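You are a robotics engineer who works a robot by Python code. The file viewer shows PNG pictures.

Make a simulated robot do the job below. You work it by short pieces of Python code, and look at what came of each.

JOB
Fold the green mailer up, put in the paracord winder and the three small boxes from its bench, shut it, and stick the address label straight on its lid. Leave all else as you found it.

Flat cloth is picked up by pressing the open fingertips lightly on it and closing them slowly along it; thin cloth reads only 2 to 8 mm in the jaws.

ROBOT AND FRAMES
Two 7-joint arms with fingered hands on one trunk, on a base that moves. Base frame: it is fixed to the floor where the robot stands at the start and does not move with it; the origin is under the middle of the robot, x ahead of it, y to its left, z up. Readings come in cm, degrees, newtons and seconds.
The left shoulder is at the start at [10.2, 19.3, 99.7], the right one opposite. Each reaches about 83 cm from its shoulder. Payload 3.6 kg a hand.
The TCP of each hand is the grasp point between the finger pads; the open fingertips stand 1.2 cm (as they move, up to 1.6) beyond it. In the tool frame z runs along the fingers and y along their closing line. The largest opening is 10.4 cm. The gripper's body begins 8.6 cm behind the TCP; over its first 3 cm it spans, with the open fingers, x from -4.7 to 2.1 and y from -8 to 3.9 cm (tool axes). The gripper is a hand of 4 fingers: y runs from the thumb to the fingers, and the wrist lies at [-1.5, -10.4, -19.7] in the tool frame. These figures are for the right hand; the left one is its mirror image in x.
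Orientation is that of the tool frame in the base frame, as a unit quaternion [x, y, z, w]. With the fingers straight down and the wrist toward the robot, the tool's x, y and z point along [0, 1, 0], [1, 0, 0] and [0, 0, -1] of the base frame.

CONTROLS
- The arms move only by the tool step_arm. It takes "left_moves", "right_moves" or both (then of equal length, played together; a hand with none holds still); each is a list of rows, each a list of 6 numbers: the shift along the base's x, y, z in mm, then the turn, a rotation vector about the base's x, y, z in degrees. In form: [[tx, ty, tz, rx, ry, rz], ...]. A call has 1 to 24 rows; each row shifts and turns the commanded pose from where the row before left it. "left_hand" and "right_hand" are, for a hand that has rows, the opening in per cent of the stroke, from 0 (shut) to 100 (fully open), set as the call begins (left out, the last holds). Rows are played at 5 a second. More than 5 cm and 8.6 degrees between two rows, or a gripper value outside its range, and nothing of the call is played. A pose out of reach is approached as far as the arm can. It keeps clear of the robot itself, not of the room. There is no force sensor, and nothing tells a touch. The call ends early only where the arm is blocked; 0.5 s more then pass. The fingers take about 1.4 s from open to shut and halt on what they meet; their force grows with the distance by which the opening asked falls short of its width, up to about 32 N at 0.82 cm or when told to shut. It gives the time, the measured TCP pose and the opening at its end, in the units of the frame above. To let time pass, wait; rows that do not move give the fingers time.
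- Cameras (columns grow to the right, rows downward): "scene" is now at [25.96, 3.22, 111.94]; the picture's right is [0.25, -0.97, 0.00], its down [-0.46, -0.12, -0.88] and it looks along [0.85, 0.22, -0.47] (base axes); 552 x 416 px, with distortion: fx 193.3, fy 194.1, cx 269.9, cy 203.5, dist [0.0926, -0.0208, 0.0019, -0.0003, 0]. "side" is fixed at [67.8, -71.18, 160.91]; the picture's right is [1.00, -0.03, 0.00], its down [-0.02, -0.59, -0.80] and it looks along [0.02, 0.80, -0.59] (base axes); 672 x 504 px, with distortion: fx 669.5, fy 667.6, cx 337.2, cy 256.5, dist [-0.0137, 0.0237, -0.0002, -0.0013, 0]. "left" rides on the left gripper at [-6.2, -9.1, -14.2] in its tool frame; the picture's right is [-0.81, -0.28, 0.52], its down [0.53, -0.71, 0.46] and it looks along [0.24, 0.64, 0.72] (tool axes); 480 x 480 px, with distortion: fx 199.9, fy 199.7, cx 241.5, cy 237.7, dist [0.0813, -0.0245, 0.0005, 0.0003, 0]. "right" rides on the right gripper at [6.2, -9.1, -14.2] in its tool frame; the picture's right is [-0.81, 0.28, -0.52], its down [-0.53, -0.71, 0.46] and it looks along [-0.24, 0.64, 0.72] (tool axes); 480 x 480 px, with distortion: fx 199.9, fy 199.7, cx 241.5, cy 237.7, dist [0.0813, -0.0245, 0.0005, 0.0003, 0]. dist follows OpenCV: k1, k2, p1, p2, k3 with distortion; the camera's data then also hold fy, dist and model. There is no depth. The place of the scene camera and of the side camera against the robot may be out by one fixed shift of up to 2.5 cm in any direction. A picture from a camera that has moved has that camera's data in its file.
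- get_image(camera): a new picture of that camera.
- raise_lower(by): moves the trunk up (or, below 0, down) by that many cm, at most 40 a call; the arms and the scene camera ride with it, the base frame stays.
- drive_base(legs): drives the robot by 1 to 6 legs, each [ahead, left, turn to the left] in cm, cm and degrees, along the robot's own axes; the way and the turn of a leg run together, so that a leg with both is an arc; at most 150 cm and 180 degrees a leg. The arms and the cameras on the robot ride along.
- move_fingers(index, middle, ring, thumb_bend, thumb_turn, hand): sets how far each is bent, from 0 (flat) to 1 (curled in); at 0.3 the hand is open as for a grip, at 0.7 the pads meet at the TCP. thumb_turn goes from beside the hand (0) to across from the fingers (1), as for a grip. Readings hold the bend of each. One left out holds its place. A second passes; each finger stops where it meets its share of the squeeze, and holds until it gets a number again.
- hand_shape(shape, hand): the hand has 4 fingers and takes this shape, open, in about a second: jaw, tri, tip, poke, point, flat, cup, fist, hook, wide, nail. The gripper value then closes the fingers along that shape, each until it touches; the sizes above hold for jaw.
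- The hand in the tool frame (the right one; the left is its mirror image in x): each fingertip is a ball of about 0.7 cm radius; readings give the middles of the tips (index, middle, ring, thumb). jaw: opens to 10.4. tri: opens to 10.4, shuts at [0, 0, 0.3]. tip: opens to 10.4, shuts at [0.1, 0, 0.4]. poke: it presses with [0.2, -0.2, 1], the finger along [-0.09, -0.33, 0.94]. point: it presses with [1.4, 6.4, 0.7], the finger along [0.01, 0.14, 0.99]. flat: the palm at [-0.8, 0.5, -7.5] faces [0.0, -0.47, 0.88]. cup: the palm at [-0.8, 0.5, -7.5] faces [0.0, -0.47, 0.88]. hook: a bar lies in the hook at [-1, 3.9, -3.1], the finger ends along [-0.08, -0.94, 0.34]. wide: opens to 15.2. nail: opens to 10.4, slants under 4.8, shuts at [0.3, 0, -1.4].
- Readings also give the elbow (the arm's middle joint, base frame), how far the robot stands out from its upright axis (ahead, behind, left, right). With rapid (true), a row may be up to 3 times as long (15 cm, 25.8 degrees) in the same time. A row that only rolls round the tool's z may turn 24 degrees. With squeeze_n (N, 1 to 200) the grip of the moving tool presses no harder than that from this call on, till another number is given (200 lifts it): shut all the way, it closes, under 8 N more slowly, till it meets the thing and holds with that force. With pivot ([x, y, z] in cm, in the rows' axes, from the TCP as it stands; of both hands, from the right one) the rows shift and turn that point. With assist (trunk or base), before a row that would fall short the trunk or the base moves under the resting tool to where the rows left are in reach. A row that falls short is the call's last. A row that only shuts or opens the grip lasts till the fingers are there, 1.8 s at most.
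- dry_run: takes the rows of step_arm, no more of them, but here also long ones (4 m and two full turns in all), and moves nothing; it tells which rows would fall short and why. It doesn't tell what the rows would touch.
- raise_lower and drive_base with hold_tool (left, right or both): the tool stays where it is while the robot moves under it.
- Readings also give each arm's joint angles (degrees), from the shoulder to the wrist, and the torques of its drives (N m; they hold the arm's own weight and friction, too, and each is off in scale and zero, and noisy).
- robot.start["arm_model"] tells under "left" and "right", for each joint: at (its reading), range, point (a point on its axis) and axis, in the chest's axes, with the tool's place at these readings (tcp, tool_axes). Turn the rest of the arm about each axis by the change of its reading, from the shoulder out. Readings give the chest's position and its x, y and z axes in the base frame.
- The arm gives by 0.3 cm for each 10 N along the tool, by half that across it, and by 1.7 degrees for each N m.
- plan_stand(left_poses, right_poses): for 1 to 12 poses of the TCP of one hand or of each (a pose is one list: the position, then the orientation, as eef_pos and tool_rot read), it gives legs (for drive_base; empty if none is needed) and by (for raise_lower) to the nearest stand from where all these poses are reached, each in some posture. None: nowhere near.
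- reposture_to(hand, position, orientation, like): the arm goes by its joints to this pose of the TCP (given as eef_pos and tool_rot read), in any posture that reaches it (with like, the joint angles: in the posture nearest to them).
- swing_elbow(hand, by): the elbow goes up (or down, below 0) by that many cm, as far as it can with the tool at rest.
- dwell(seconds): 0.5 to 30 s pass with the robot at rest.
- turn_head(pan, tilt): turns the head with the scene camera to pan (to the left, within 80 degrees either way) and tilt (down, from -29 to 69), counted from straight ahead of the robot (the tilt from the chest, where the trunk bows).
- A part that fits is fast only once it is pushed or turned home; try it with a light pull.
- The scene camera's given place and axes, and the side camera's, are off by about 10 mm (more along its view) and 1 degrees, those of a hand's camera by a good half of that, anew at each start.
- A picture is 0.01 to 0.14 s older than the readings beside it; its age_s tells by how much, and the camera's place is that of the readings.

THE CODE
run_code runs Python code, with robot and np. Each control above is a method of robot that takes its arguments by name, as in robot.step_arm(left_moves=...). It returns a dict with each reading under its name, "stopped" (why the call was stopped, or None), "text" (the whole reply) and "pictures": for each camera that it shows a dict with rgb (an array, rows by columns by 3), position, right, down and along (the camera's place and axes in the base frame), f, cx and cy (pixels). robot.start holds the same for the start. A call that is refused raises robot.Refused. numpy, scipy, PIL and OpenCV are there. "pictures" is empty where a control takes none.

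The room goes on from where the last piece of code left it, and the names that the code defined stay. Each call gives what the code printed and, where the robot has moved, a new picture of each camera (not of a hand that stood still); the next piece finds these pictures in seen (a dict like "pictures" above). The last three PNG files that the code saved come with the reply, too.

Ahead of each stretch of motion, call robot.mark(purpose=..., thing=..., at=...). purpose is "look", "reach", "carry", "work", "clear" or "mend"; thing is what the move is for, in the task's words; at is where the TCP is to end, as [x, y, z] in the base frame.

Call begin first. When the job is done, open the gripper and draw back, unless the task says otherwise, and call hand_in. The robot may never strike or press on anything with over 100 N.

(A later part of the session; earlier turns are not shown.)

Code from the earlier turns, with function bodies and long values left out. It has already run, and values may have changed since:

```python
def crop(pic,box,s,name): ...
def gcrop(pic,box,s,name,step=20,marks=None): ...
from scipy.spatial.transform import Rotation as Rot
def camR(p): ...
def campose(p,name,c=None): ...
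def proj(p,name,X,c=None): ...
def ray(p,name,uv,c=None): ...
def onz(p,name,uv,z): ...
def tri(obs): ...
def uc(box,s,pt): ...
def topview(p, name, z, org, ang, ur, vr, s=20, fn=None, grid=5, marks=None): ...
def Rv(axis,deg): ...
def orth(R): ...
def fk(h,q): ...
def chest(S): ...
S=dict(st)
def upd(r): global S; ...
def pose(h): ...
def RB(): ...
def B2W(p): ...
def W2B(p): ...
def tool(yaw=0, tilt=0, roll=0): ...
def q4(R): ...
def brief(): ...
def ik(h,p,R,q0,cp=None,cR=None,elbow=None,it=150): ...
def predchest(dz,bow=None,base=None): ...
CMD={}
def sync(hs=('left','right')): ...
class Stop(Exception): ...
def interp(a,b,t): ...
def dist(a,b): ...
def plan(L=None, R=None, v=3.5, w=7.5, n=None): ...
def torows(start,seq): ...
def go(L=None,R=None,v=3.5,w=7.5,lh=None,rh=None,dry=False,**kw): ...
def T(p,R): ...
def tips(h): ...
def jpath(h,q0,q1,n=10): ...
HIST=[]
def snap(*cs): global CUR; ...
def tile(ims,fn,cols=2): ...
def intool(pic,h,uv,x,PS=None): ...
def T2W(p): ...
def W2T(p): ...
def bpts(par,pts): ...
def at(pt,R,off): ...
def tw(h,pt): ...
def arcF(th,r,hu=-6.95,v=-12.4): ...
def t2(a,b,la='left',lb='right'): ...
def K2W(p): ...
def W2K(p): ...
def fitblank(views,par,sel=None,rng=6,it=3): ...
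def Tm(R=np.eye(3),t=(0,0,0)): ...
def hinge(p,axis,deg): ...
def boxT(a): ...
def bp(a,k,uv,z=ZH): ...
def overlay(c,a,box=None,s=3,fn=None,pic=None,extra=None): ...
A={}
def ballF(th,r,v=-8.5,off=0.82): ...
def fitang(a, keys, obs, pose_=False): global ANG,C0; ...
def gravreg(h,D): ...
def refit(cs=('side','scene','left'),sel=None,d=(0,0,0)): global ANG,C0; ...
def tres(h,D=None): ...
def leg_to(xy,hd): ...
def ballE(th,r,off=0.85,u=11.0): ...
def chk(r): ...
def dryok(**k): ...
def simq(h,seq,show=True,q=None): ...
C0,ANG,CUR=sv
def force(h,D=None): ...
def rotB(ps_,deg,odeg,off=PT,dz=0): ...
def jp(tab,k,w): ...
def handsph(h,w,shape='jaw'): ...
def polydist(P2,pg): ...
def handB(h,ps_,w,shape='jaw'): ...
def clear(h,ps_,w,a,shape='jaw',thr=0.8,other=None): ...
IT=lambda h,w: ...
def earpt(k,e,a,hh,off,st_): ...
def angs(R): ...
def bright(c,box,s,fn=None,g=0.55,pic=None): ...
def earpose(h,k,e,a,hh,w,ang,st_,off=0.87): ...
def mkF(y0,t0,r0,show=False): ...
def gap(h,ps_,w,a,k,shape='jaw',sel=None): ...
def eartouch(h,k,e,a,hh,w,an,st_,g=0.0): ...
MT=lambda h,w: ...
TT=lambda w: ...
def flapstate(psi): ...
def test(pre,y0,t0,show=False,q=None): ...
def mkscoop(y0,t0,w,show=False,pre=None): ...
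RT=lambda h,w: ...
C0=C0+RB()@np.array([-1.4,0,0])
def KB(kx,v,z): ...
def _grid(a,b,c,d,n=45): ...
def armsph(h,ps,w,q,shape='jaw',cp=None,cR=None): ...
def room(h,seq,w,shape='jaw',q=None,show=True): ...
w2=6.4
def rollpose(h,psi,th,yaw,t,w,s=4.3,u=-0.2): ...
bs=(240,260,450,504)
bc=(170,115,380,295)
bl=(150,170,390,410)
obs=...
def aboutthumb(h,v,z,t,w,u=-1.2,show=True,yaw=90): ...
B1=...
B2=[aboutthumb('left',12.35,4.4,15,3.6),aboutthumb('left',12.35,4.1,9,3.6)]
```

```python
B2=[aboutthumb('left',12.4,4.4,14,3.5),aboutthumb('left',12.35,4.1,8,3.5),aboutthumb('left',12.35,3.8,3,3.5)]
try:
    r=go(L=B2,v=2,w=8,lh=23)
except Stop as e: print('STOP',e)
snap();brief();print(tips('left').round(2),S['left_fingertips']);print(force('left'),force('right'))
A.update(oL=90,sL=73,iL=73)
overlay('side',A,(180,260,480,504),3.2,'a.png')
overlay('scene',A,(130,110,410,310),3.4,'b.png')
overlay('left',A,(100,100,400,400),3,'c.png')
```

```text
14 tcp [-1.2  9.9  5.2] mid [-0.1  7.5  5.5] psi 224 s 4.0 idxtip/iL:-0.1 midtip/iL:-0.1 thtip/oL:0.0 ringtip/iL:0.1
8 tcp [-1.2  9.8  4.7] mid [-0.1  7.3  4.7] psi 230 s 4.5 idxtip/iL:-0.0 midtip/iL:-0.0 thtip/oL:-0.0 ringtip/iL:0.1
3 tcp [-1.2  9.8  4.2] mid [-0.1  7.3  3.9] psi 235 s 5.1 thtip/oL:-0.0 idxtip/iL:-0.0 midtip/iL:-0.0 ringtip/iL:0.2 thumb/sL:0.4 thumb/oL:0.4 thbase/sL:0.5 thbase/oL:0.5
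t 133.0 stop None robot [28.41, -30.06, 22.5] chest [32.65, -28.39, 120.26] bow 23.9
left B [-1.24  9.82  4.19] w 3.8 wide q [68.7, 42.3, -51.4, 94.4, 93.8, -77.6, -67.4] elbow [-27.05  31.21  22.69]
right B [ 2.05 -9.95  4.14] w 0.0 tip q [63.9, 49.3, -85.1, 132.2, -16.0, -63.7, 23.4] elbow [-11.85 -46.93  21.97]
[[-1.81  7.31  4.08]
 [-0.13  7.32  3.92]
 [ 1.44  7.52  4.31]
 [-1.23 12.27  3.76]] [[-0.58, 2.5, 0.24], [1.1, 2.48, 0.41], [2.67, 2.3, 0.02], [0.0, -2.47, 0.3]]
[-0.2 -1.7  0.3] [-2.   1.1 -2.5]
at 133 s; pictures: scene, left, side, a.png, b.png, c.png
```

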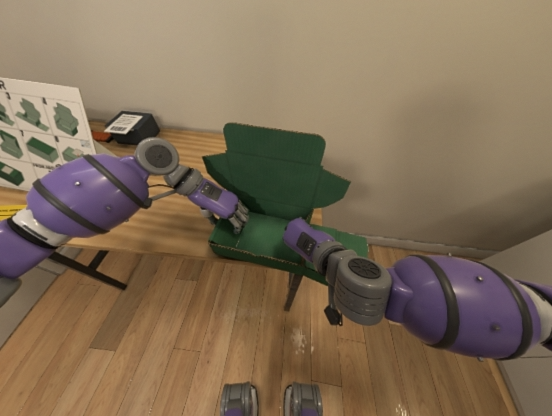

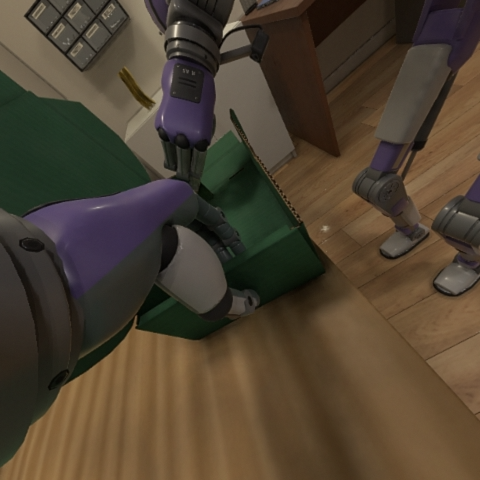

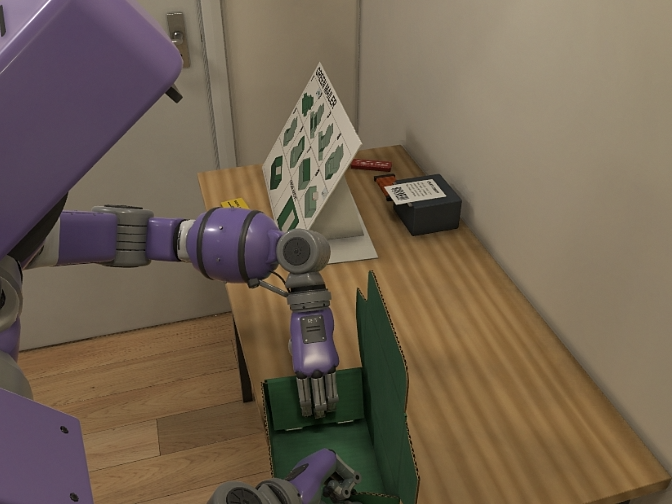

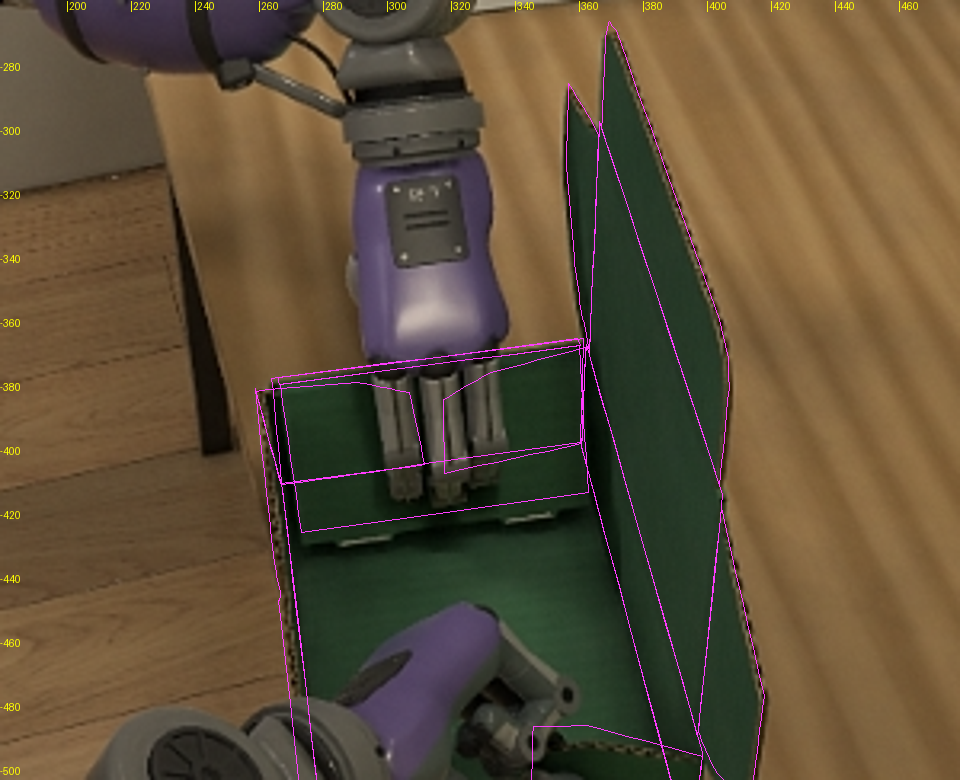

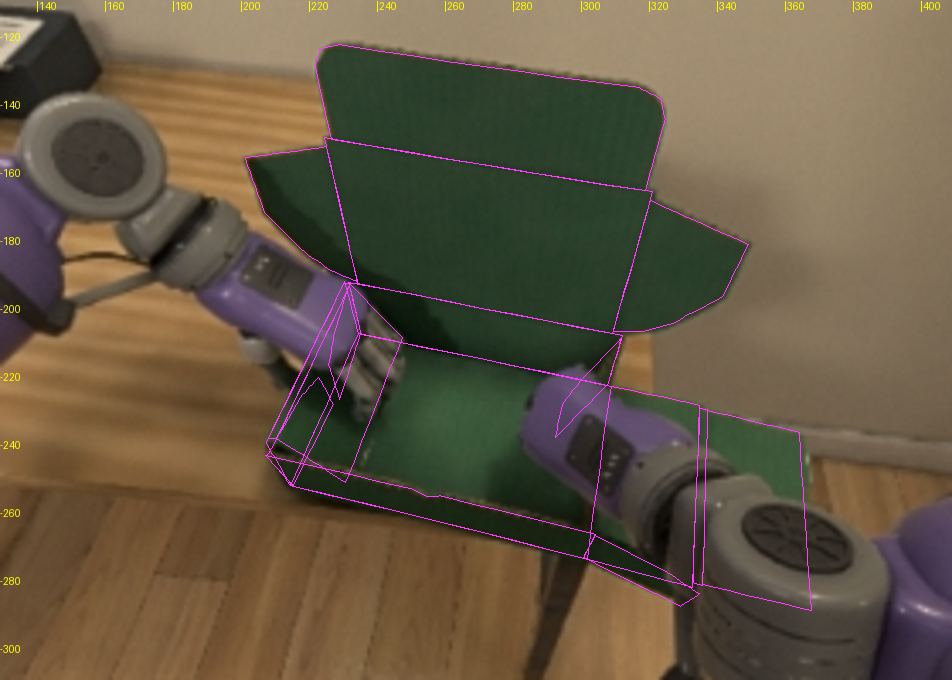

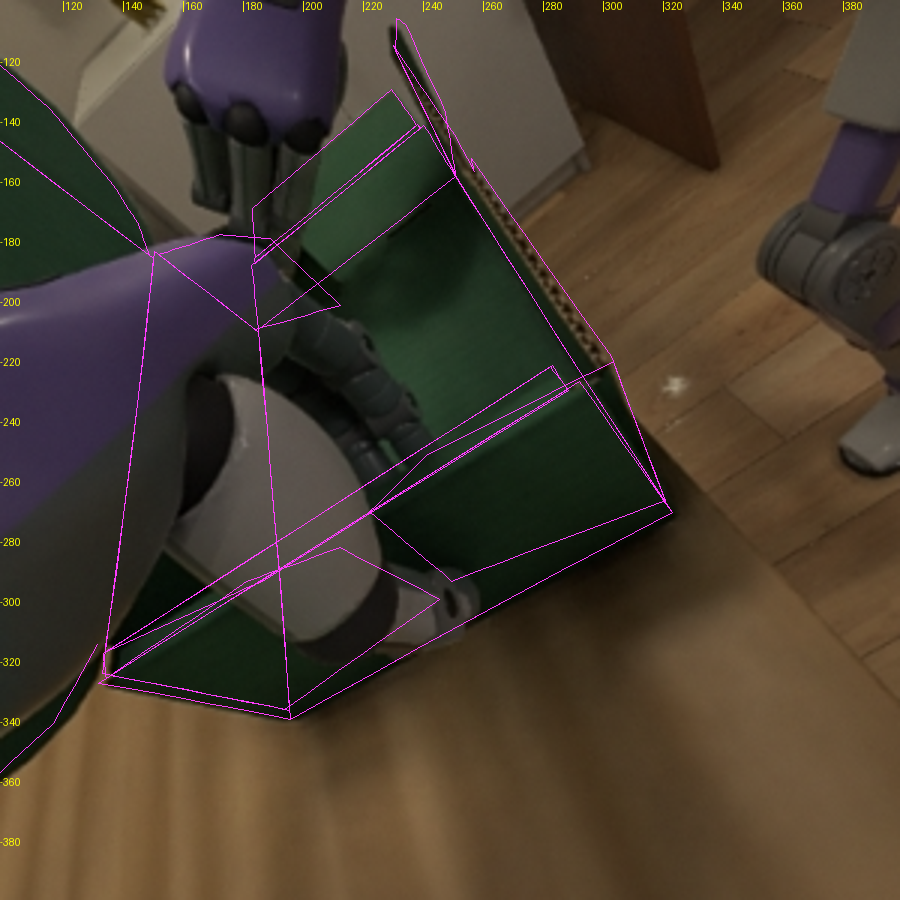

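```python
B3=T((-1.2,11.05,4.1),tool(-90,0,0))
try:
    r=go(L=[B3,B3],v=2,w=8,lh=0)
except Stop as e: print('STOP',e)
print(r['text'][:600])
snap();brief();print(tips('left').round(2),S['left_fingertips']);print(force('left'),force('right'))
A.update(oL=90,sL=90,iL=90)
bright('side',(240,330,400,470),6,'a.png',0.5)
overlay('scene',A,(130,110,410,310),3.4,'b.png')
bright('left',(100,100,400,400),3,'c.png',0.5)
```

```text
t: 134.6
left_eef_pos: [64.73, -1.59, 83.86]
left_tool_rot: [0.997, 0.075, 0.0, 0.004]
left_width: 2.36
left_shape: wide
left_bend: [0.63, 0.62, 0.63, 0.62, 1.0]
left_fingertips: [[-0.63, 1.66, 0.3], [1.12, 1.79, 0.3], [2.78, 1.78, -0.08], [-0.05, -1.39, 0.05]]
left_joint angles: [69.4, 43.0, -52.0, 94.5, 92.1, -78.6, -66.8]
left_joint torques: [16.23, 3.66, 5.27, 4.35, 0.35, 0.3, -0.1]
left_elbow: [36.5, 15.04, 102.79]
right_eef_pos: [71.16, -21.7, 84.1]
right_tool_rot: [0.064, 0.921, 0.029, 0.382]
right_width: 0.0
right_shape: tip
right_bend: [0.64, 1.0, 1.0, 0.73, 1.0]
right_fingertips: [[0
t 134.6 stop None robot [28.41, -30.07, 22.5] chest [32.66, -28.39, 120.27] bow 23.9
left B [-1.37 10.91  3.91] w 2.36 wide q [69.4, 43.0, -52.0, 94.5, 92.1, -78.6, -66.8] elbow [-26.84  31.51  22.84]
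right B [ 2.03 -9.93  4.15] w 0.0 tip q [63.9, 49.3, -85.1, 132.2, -16.0, -63.7, 23.4] elbow [-11.85 -46.93  21.97]
[[-1.99  9.25  3.62]
 [-0.24  9.12  3.62]
 [ 1.42  9.14  4.  ]
 [-1.42 12.3   3.85]] [[-0.63, 1.66, 0.3], [1.12, 1.79, 0.3], [2.78, 1.78, -0.08], [-0.05, -1.39, 0.05]]
[-0.3 -0.3  3.2] [ 0.8  1.5 -4.5]
at 135 s; pictures: scene, left, side, a.png, b.png, c.png
```

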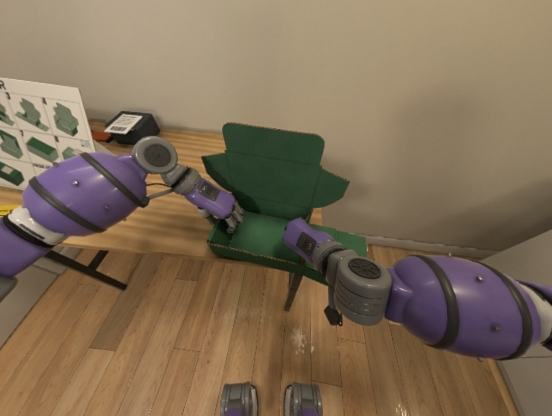

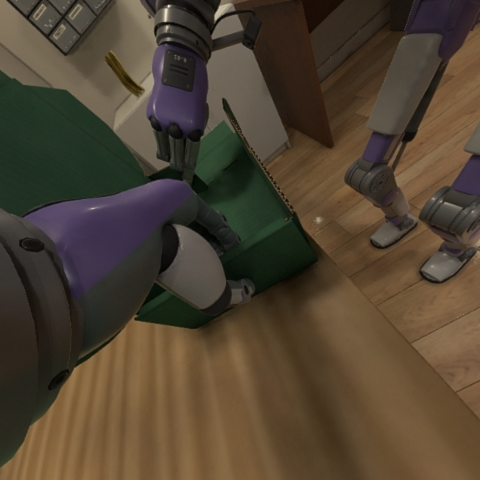

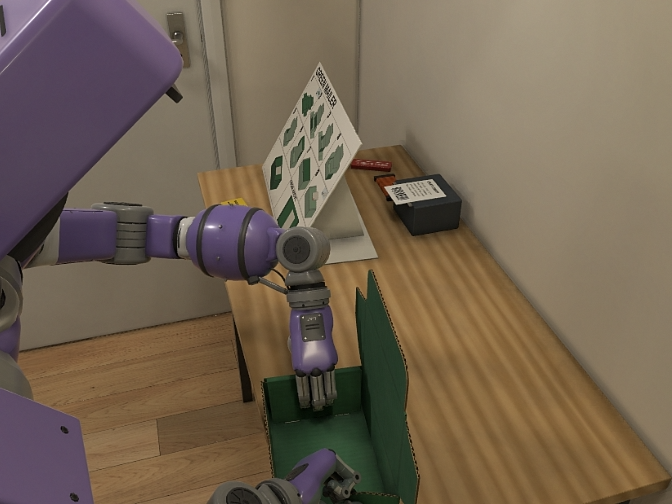

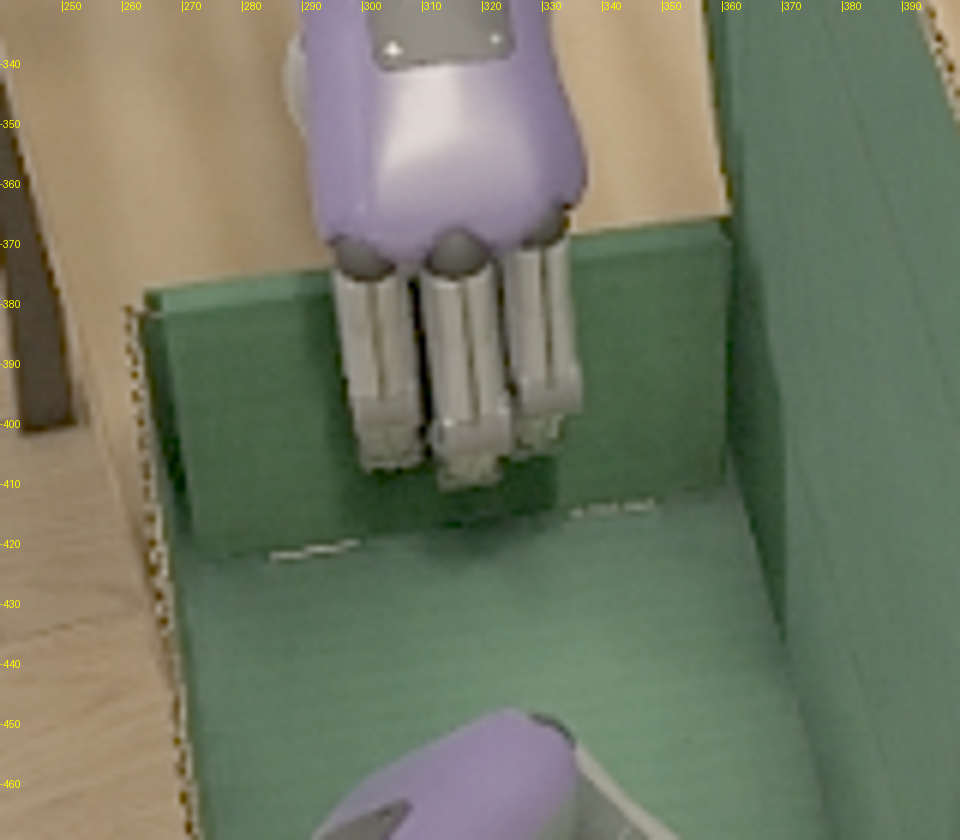

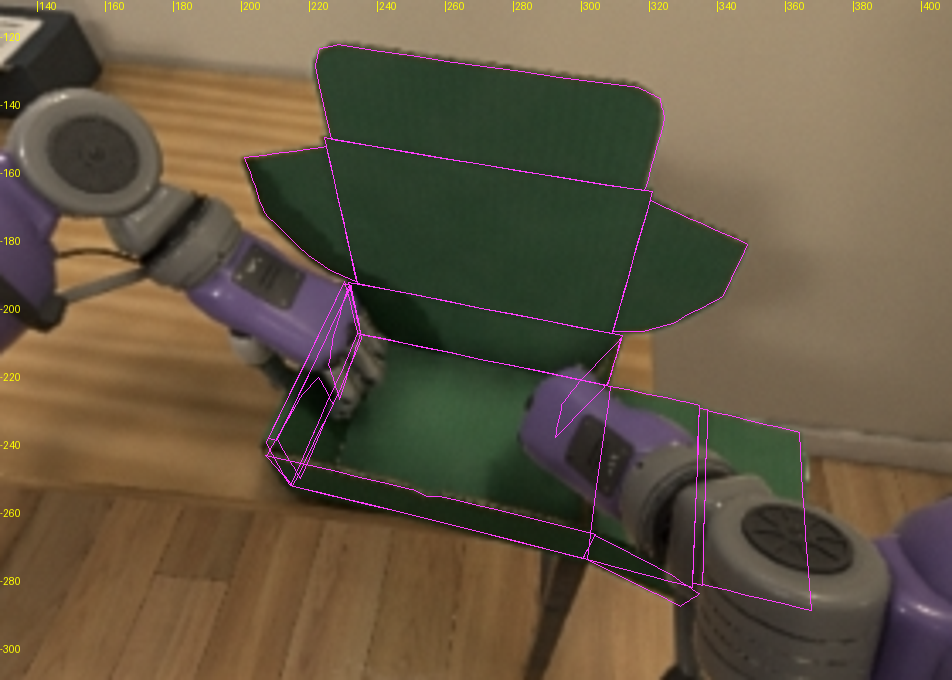

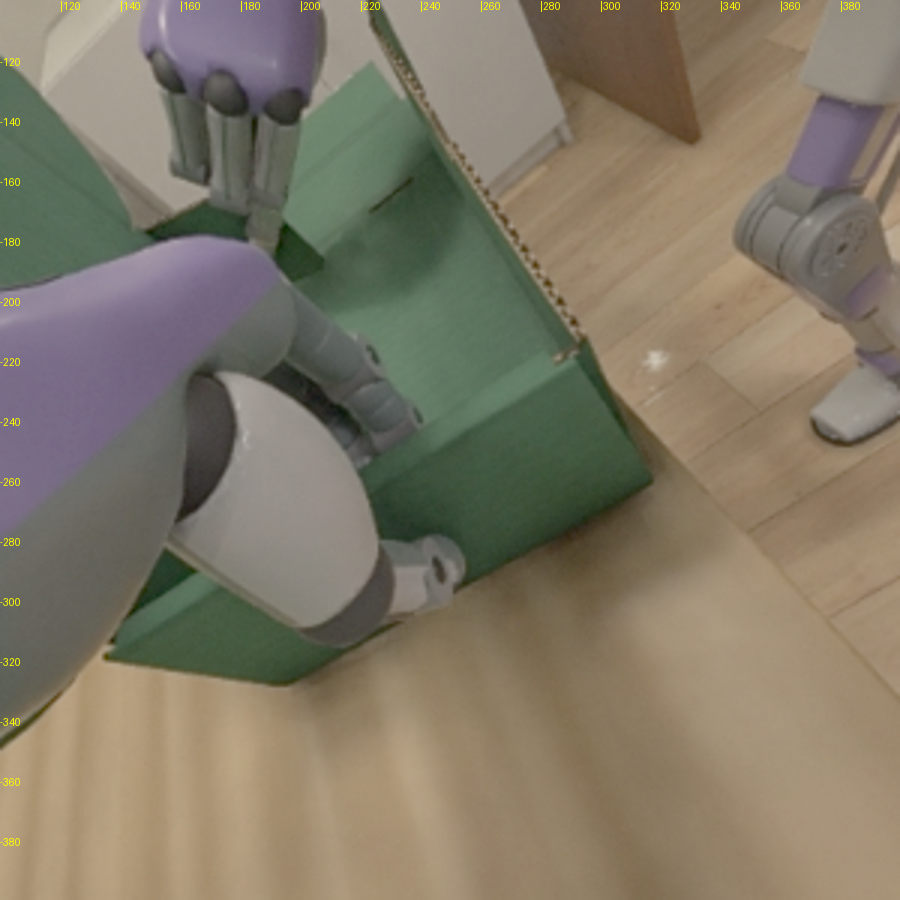

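```python
bs=(240,330,400,470)
for pt in ((270,557),(358,543),(570,514),(655,504),(195,562),(722,490)): print(pt,W2B(onz(CUR['side'],'side',uc(bs,6,pt),80.25)).round(2))
for pt in ((146,291),(722,217),(166,309),(726,238)): print('top',pt,W2B(onz(CUR['side'],'side',uc(bs,6,pt),79.95+7.5)).round(2))
tile([bright('side',(258,368,318,432),11,None,0.5),bright('scene',(200,185,260,258),10,None,0.5)],'a.png')
bright('right',(200,0,360,200),5,'b.png',0.5)
```

```text
(270, 557) [[-5.07  8.59  0.3 ]]
(358, 543) [[-2.81  8.65  0.3 ]]
(570, 514) [[2.66 8.64 0.3 ]]
(655, 504) [[4.87 8.58 0.3 ]]
(195, 562) [[-6.95  8.76  0.3 ]]
(722, 490) [[6.66 8.73 0.3 ]]
top (146, 291) [[-7.49 11.43  7.5 ]]
top (722, 217) [[ 7.06 11.43  7.5 ]]
top (166, 309) [[-7.06 10.74  7.5 ]]
top (726, 238) [[ 7.01 10.69  7.5 ]]
at 135 s; pictures: a.png, b.png
```

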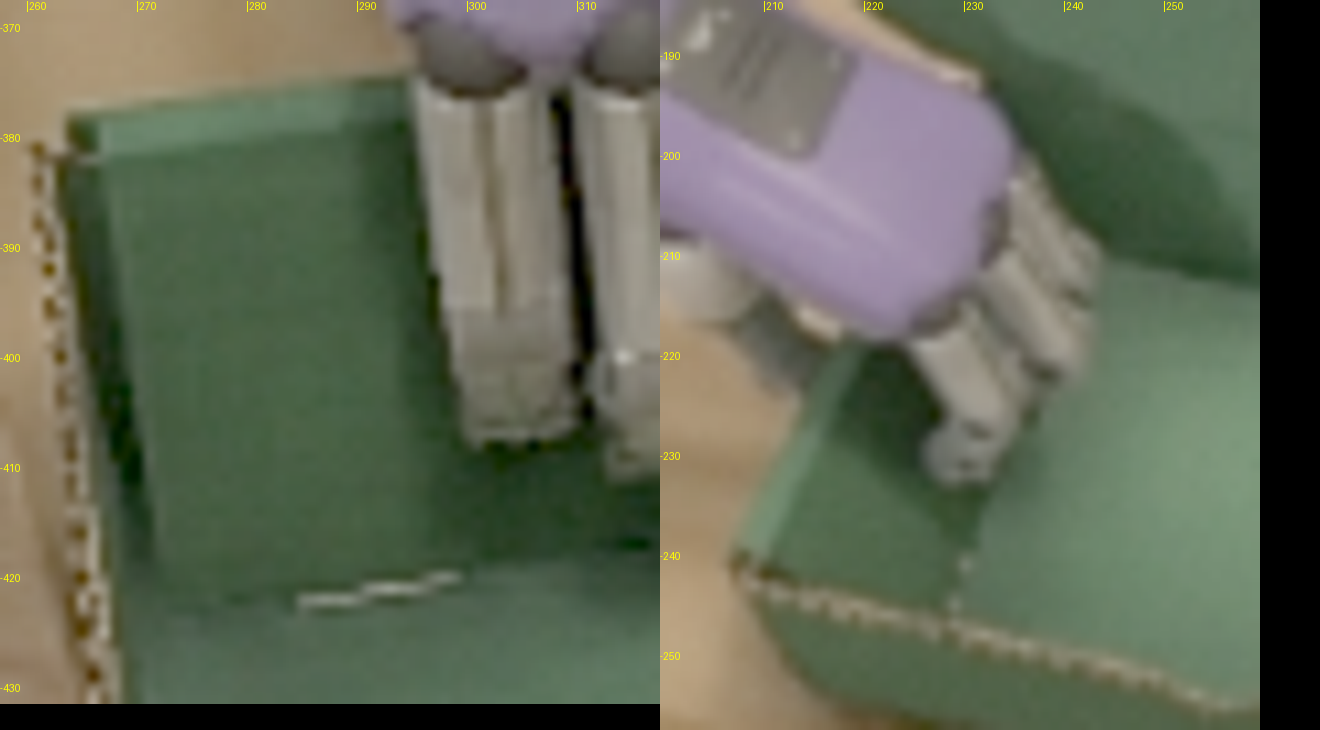

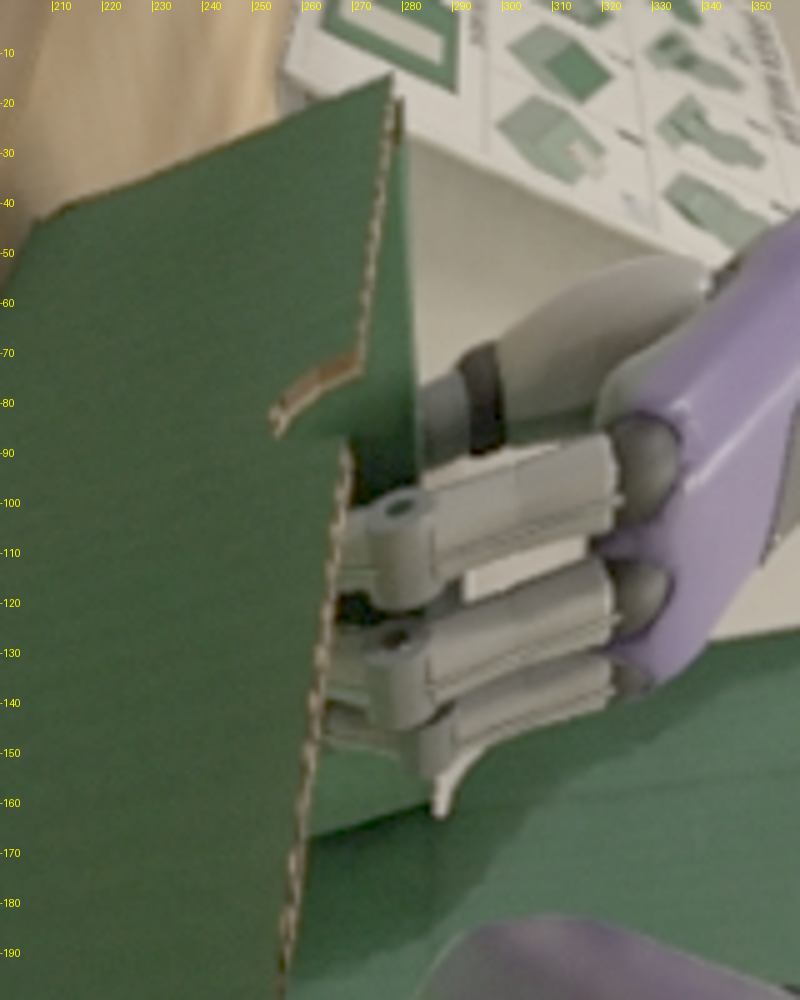

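```python
def rock(ps,piv_box,deg,d=(0,0,0),sg=1):
    # rotate about the box u axis through piv; deg>0 raises the fingers of the hand that grips side sg
    ax=RB()@np.array([-sg,0,0.]);Rr=Rot.from_rotvec(ax*np.radians(deg)).as_matrix();pv=B2W(piv_box)
    return (pv+Rr@(ps[0]-pv)+RB()@np.array(d,float),Rr@ps[1])
k1=rock(B3,(-1.2,11.7,4.0),7,(0,0,-0.05));k2=rock(B3,(-1.2,11.7,4.0),14,(0,0.1,-0.1));print(angs(k2[1]),W2B(k2[0]))
try:
    r=go(L=[k1,k2,k2],v=2,w=8,lh=0)
except Stop as e: print('STOP',e)
print(r['text'][-400:])
snap();brief();print(tips('left').round(2),S['left_fingertips']);print(force('left'),force('right'))
bright('side',(240,330,400,470),6,'a.png',0.5)
bright('scene',(180,160,300,280),7,'b.png',0.5)
```

```text
[-90.  14.   0.] [-1.2  11.19  4.15]
, 0.56, 0.05]
right_elbow: [62.87, -60.34, 101.92]
left joints allow a turn about the tool's z of: [120.0, -210.0]
trunk travel left (down, up): [-42.6, 11.0]
robot x, y, heading: [28.41, -30.07, 22.5]
stands out: [54.8, 26.0, 46.8, 47.4]
chest position: [32.66, -28.36, 120.26]
chest axes: [[0.8328, 0.3399, -0.4369], [-0.3779, 0.9259, -0.0001], [0.4044, 0.1652, 0.8995]]
head pan, tilt: [0.0, 52.0]
t 135.7 stop None robot [28.41, -30.07, 22.5] chest [32.66, -28.36, 120.26] bow 23.9
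left B [-1.3  11.22  4.  ] w 1.26 wide q [64.6, 42.9, -46.0, 86.4, 104.9, -78.9, -79.5] elbow [-28.17  31.09  21.68]
right B [ 2.09 -9.97  4.14] w 0.0 tip q [63.9, 49.3, -85.1, 132.2, -16.0, -63.7, 23.5] elbow [-11.85 -46.93  21.97]
[[-1.97 10.11  4.  ]
 [-0.2  10.06  3.99]
 [ 1.51  9.98  4.38]
 [-1.4  11.97  3.76]] [[-0.67, 1.08, 0.27], [1.1, 1.13, 0.29], [2.81, 1.3, -0.07], [-0.1, -0.78, 0.05]]
[ 0.9 -4.5  3. ] [-0.9  2.7 -3.5]
at 136 s; pictures: scene, left, side, a.png, b.png
```

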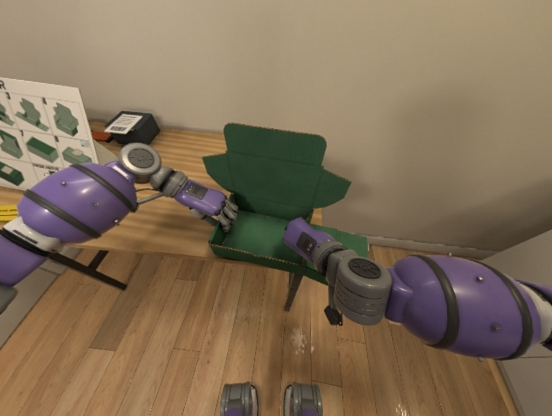

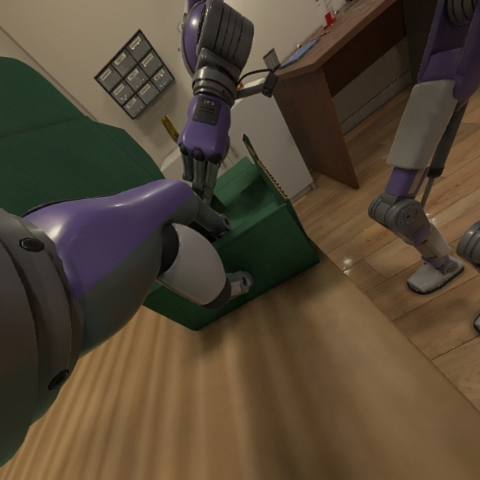

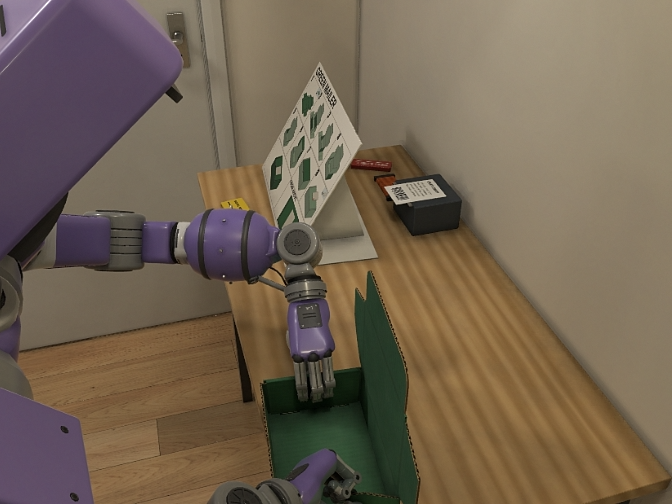

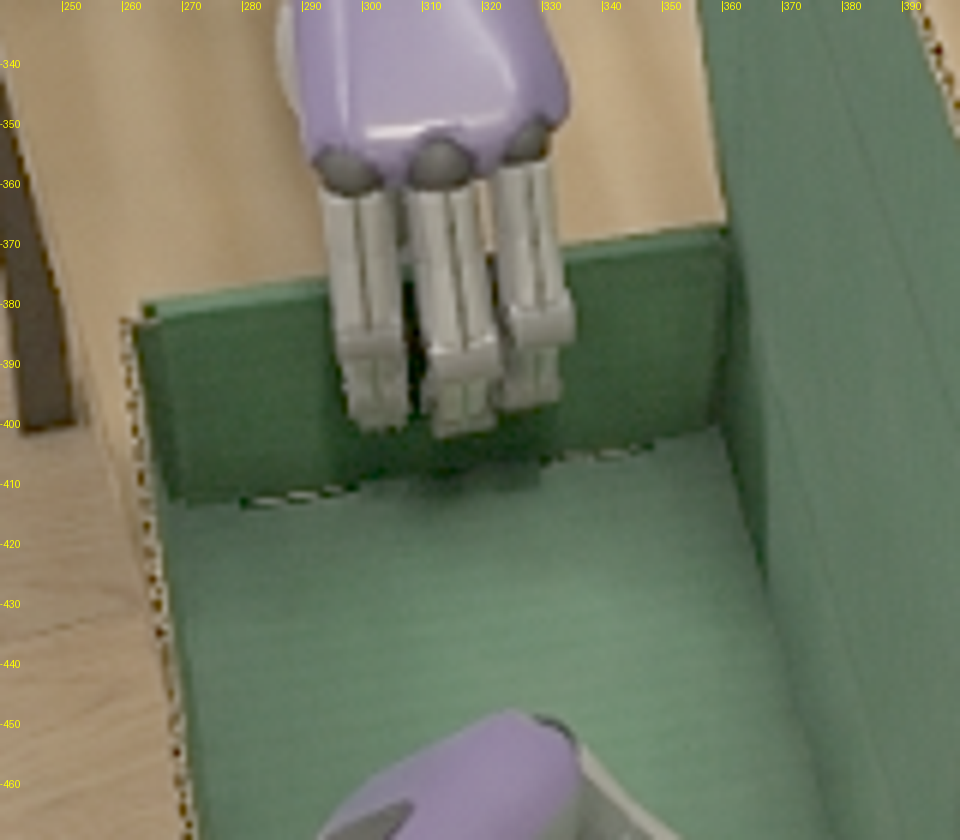

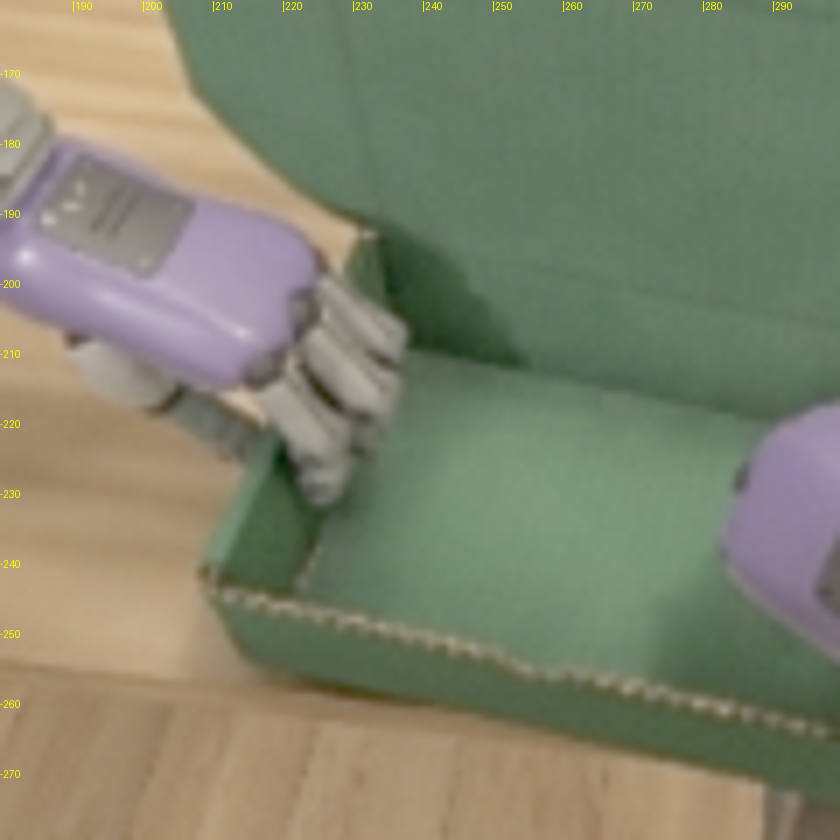

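```python
print([k for k in r.keys()]);print([l for l in r['text'].split('\n') if not l.startswith(('left_','right_'))])
k3=rock(B3,(-1.2,11.4,4.0),5,(0,0.1,-0.3));k4=rock(B3,(-1.2,11.4,4.0),-3,(0,0.1,-0.6))
try:
    r=go(L=[k3,k4],v=2,w=8.3)
except Stop as e: print('STOP',e)
print([l for l in r['text'].split('\n') if not l.startswith(('left_','right_'))])
snap();brief();print(tips('left').round(2),S['left_fingertips']);print(force('left'),force('right'))
bright('side',(240,330,400,470),6,'a.png',0.5)
bright('scene',(180,160,300,280),7,'b.png',0.5)
```

```text
['stopped', 'text', 't', 'left_eef_pos', 'left_tool_rot', 'left_width', 'left_shape', 'left_bend', 'left_fingertips', 'left_joint angles', 'left_joint torques', 'left_elbow', 'right_eef_pos', 'right_tool_rot', 'right_width', 'right_shape', 'right_bend', 'right_fingertips', 'right_joint angles', 'right_joint torques', 'right_elbow', "left joints allow a turn about the tool's z of", 'trunk travel left (down, up)', 'robot x, y, heading', 'stands out', 'chest position', 'chest axes', 'head pan, tilt', 'pictures']
['t: 135.7', "left joints allow a turn about the tool's z of: [120.0, -210.0]", 'trunk travel left (down, up): [-42.6, 11.0]', 'robot x, y, heading: [28.41, -30.07, 22.5]', 'stands out: [54.8, 26.0, 46.8, 47.4]', 'chest position: [32.66, -28.36, 120.26]', 'chest axes: [[0.8328, 0.3399, -0.4369], [-0.3779, 0.9259, -0.0001], [0.4044, 0.1652, 0.8995]]', 'head pan, tilt: [0.0, 52.0]']
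['t: 136.7', "left joints allow a turn about the tool's z of: [140.0, -140.0]", 'trunk travel left (down, up): [-42.6, 11.0]', 'robot x, y, heading: [28.42, -30.07, 22.5]', 'stands out: [53.9, 26.0, 46.3, 47.5]', 'chest position: [32.62, -28.44, 120.28]', 'chest axes: [[0.8331, 0.3402, -0.4362], [-0.3779, 0.9259, 0.0004], [0.404, 0.1645, 0.8999]]', 'head pan, tilt: [0.0, 52.0]']
t 136.7 stop None robot [28.42, -30.07, 22.5] chest [32.62, -28.44, 120.28] bow 23.8
left B [-1.11 10.91  3.79] w 0.89 wide q [70.4, 42.1, -53.0, 95.1, 89.1, -79.6, -64.4] elbow [-26.51  31.59  22.92]
right B [  2.06 -10.     4.13] w 0.0 tip q [63.9, 49.3, -85.1, 132.1, -16.0, -63.7, 23.5] elbow [-11.85 -46.93  21.97]
[[-2.48 10.2   3.5 ]
 [-0.01 10.04  3.58]
 [ 1.65  9.86  3.98]
 [-1.29 11.93  3.57]] [[-1.37, 0.72, 0.26], [1.1, 0.88, 0.17], [2.76, 1.05, -0.25], [-0.17, -1.01, 0.27]]
[-0.3 -1.6 -7.6] [-1.9  1.5 -2.8]
at 137 s; pictures: scene, left, side, a.png, b.png
```

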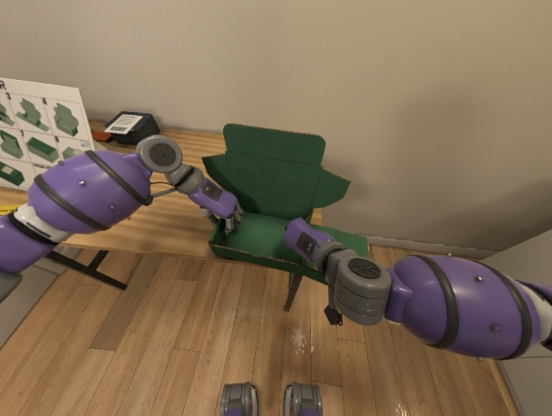

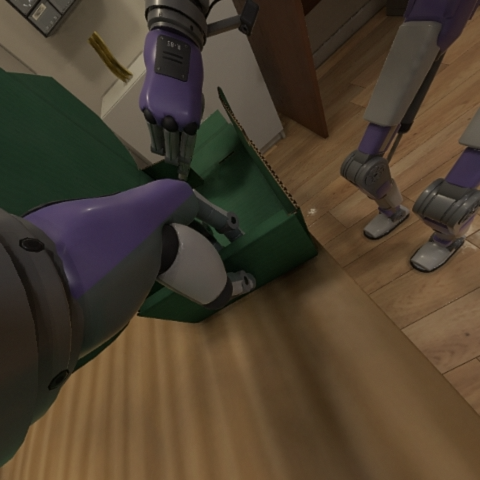

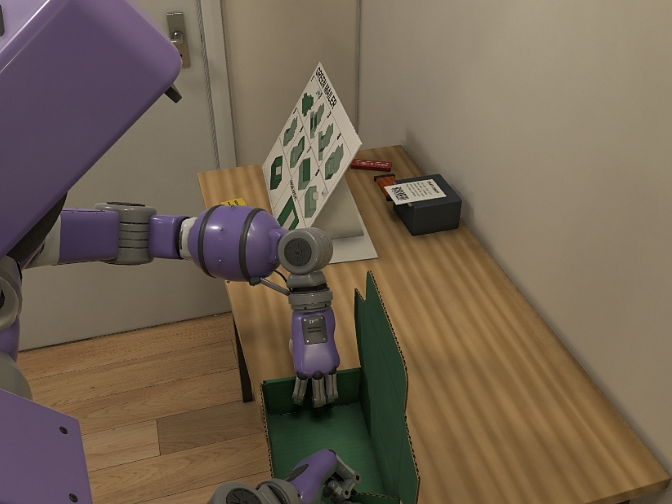

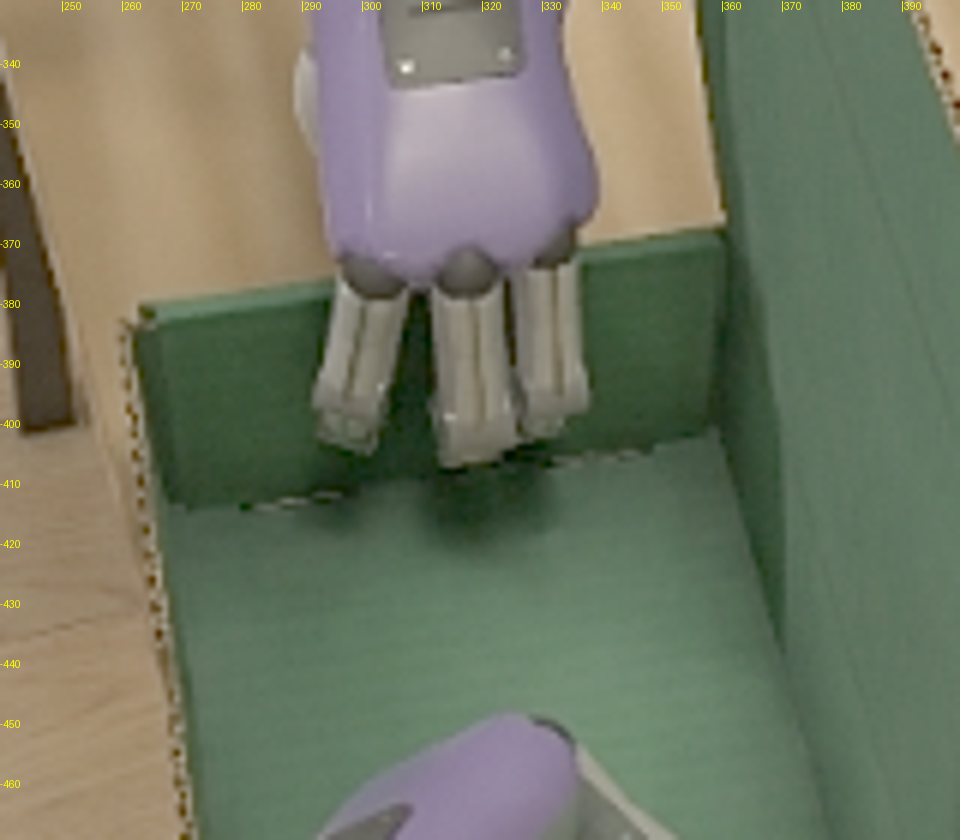

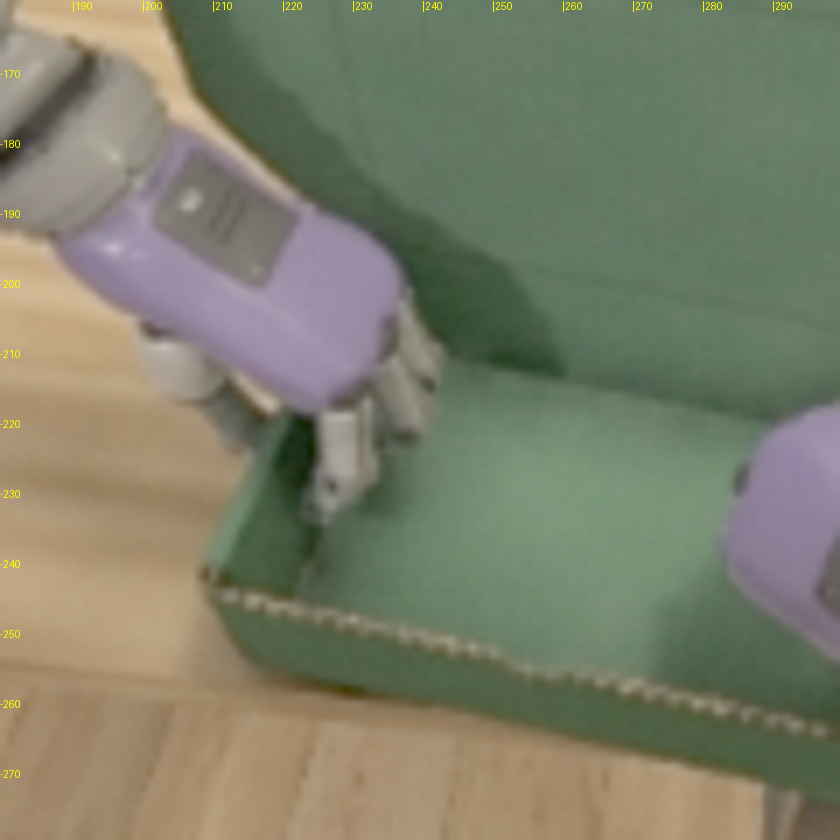

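```python
ims=[bright('side',(258,392,368,428),11,None,0.45,pic=HIST[i][1]['side']) for i in (-3,-2,-1)]
tile(ims,'a.png',1)
ims=[bright('side',(255,362,365,390),11,None,0.45,pic=HIST[i][1]['side']) for i in (-3,-2,-1)]
tile(ims,'b.png',1)
ims=[bright('left',(230,190,330,290),7,None,0.45,pic=HIST[i][1]['left']) for i in (-3,-1)]
tile(ims,'c.png',2)
```

```text
at 137 s; pictures: a.png, b.png, c.png
```

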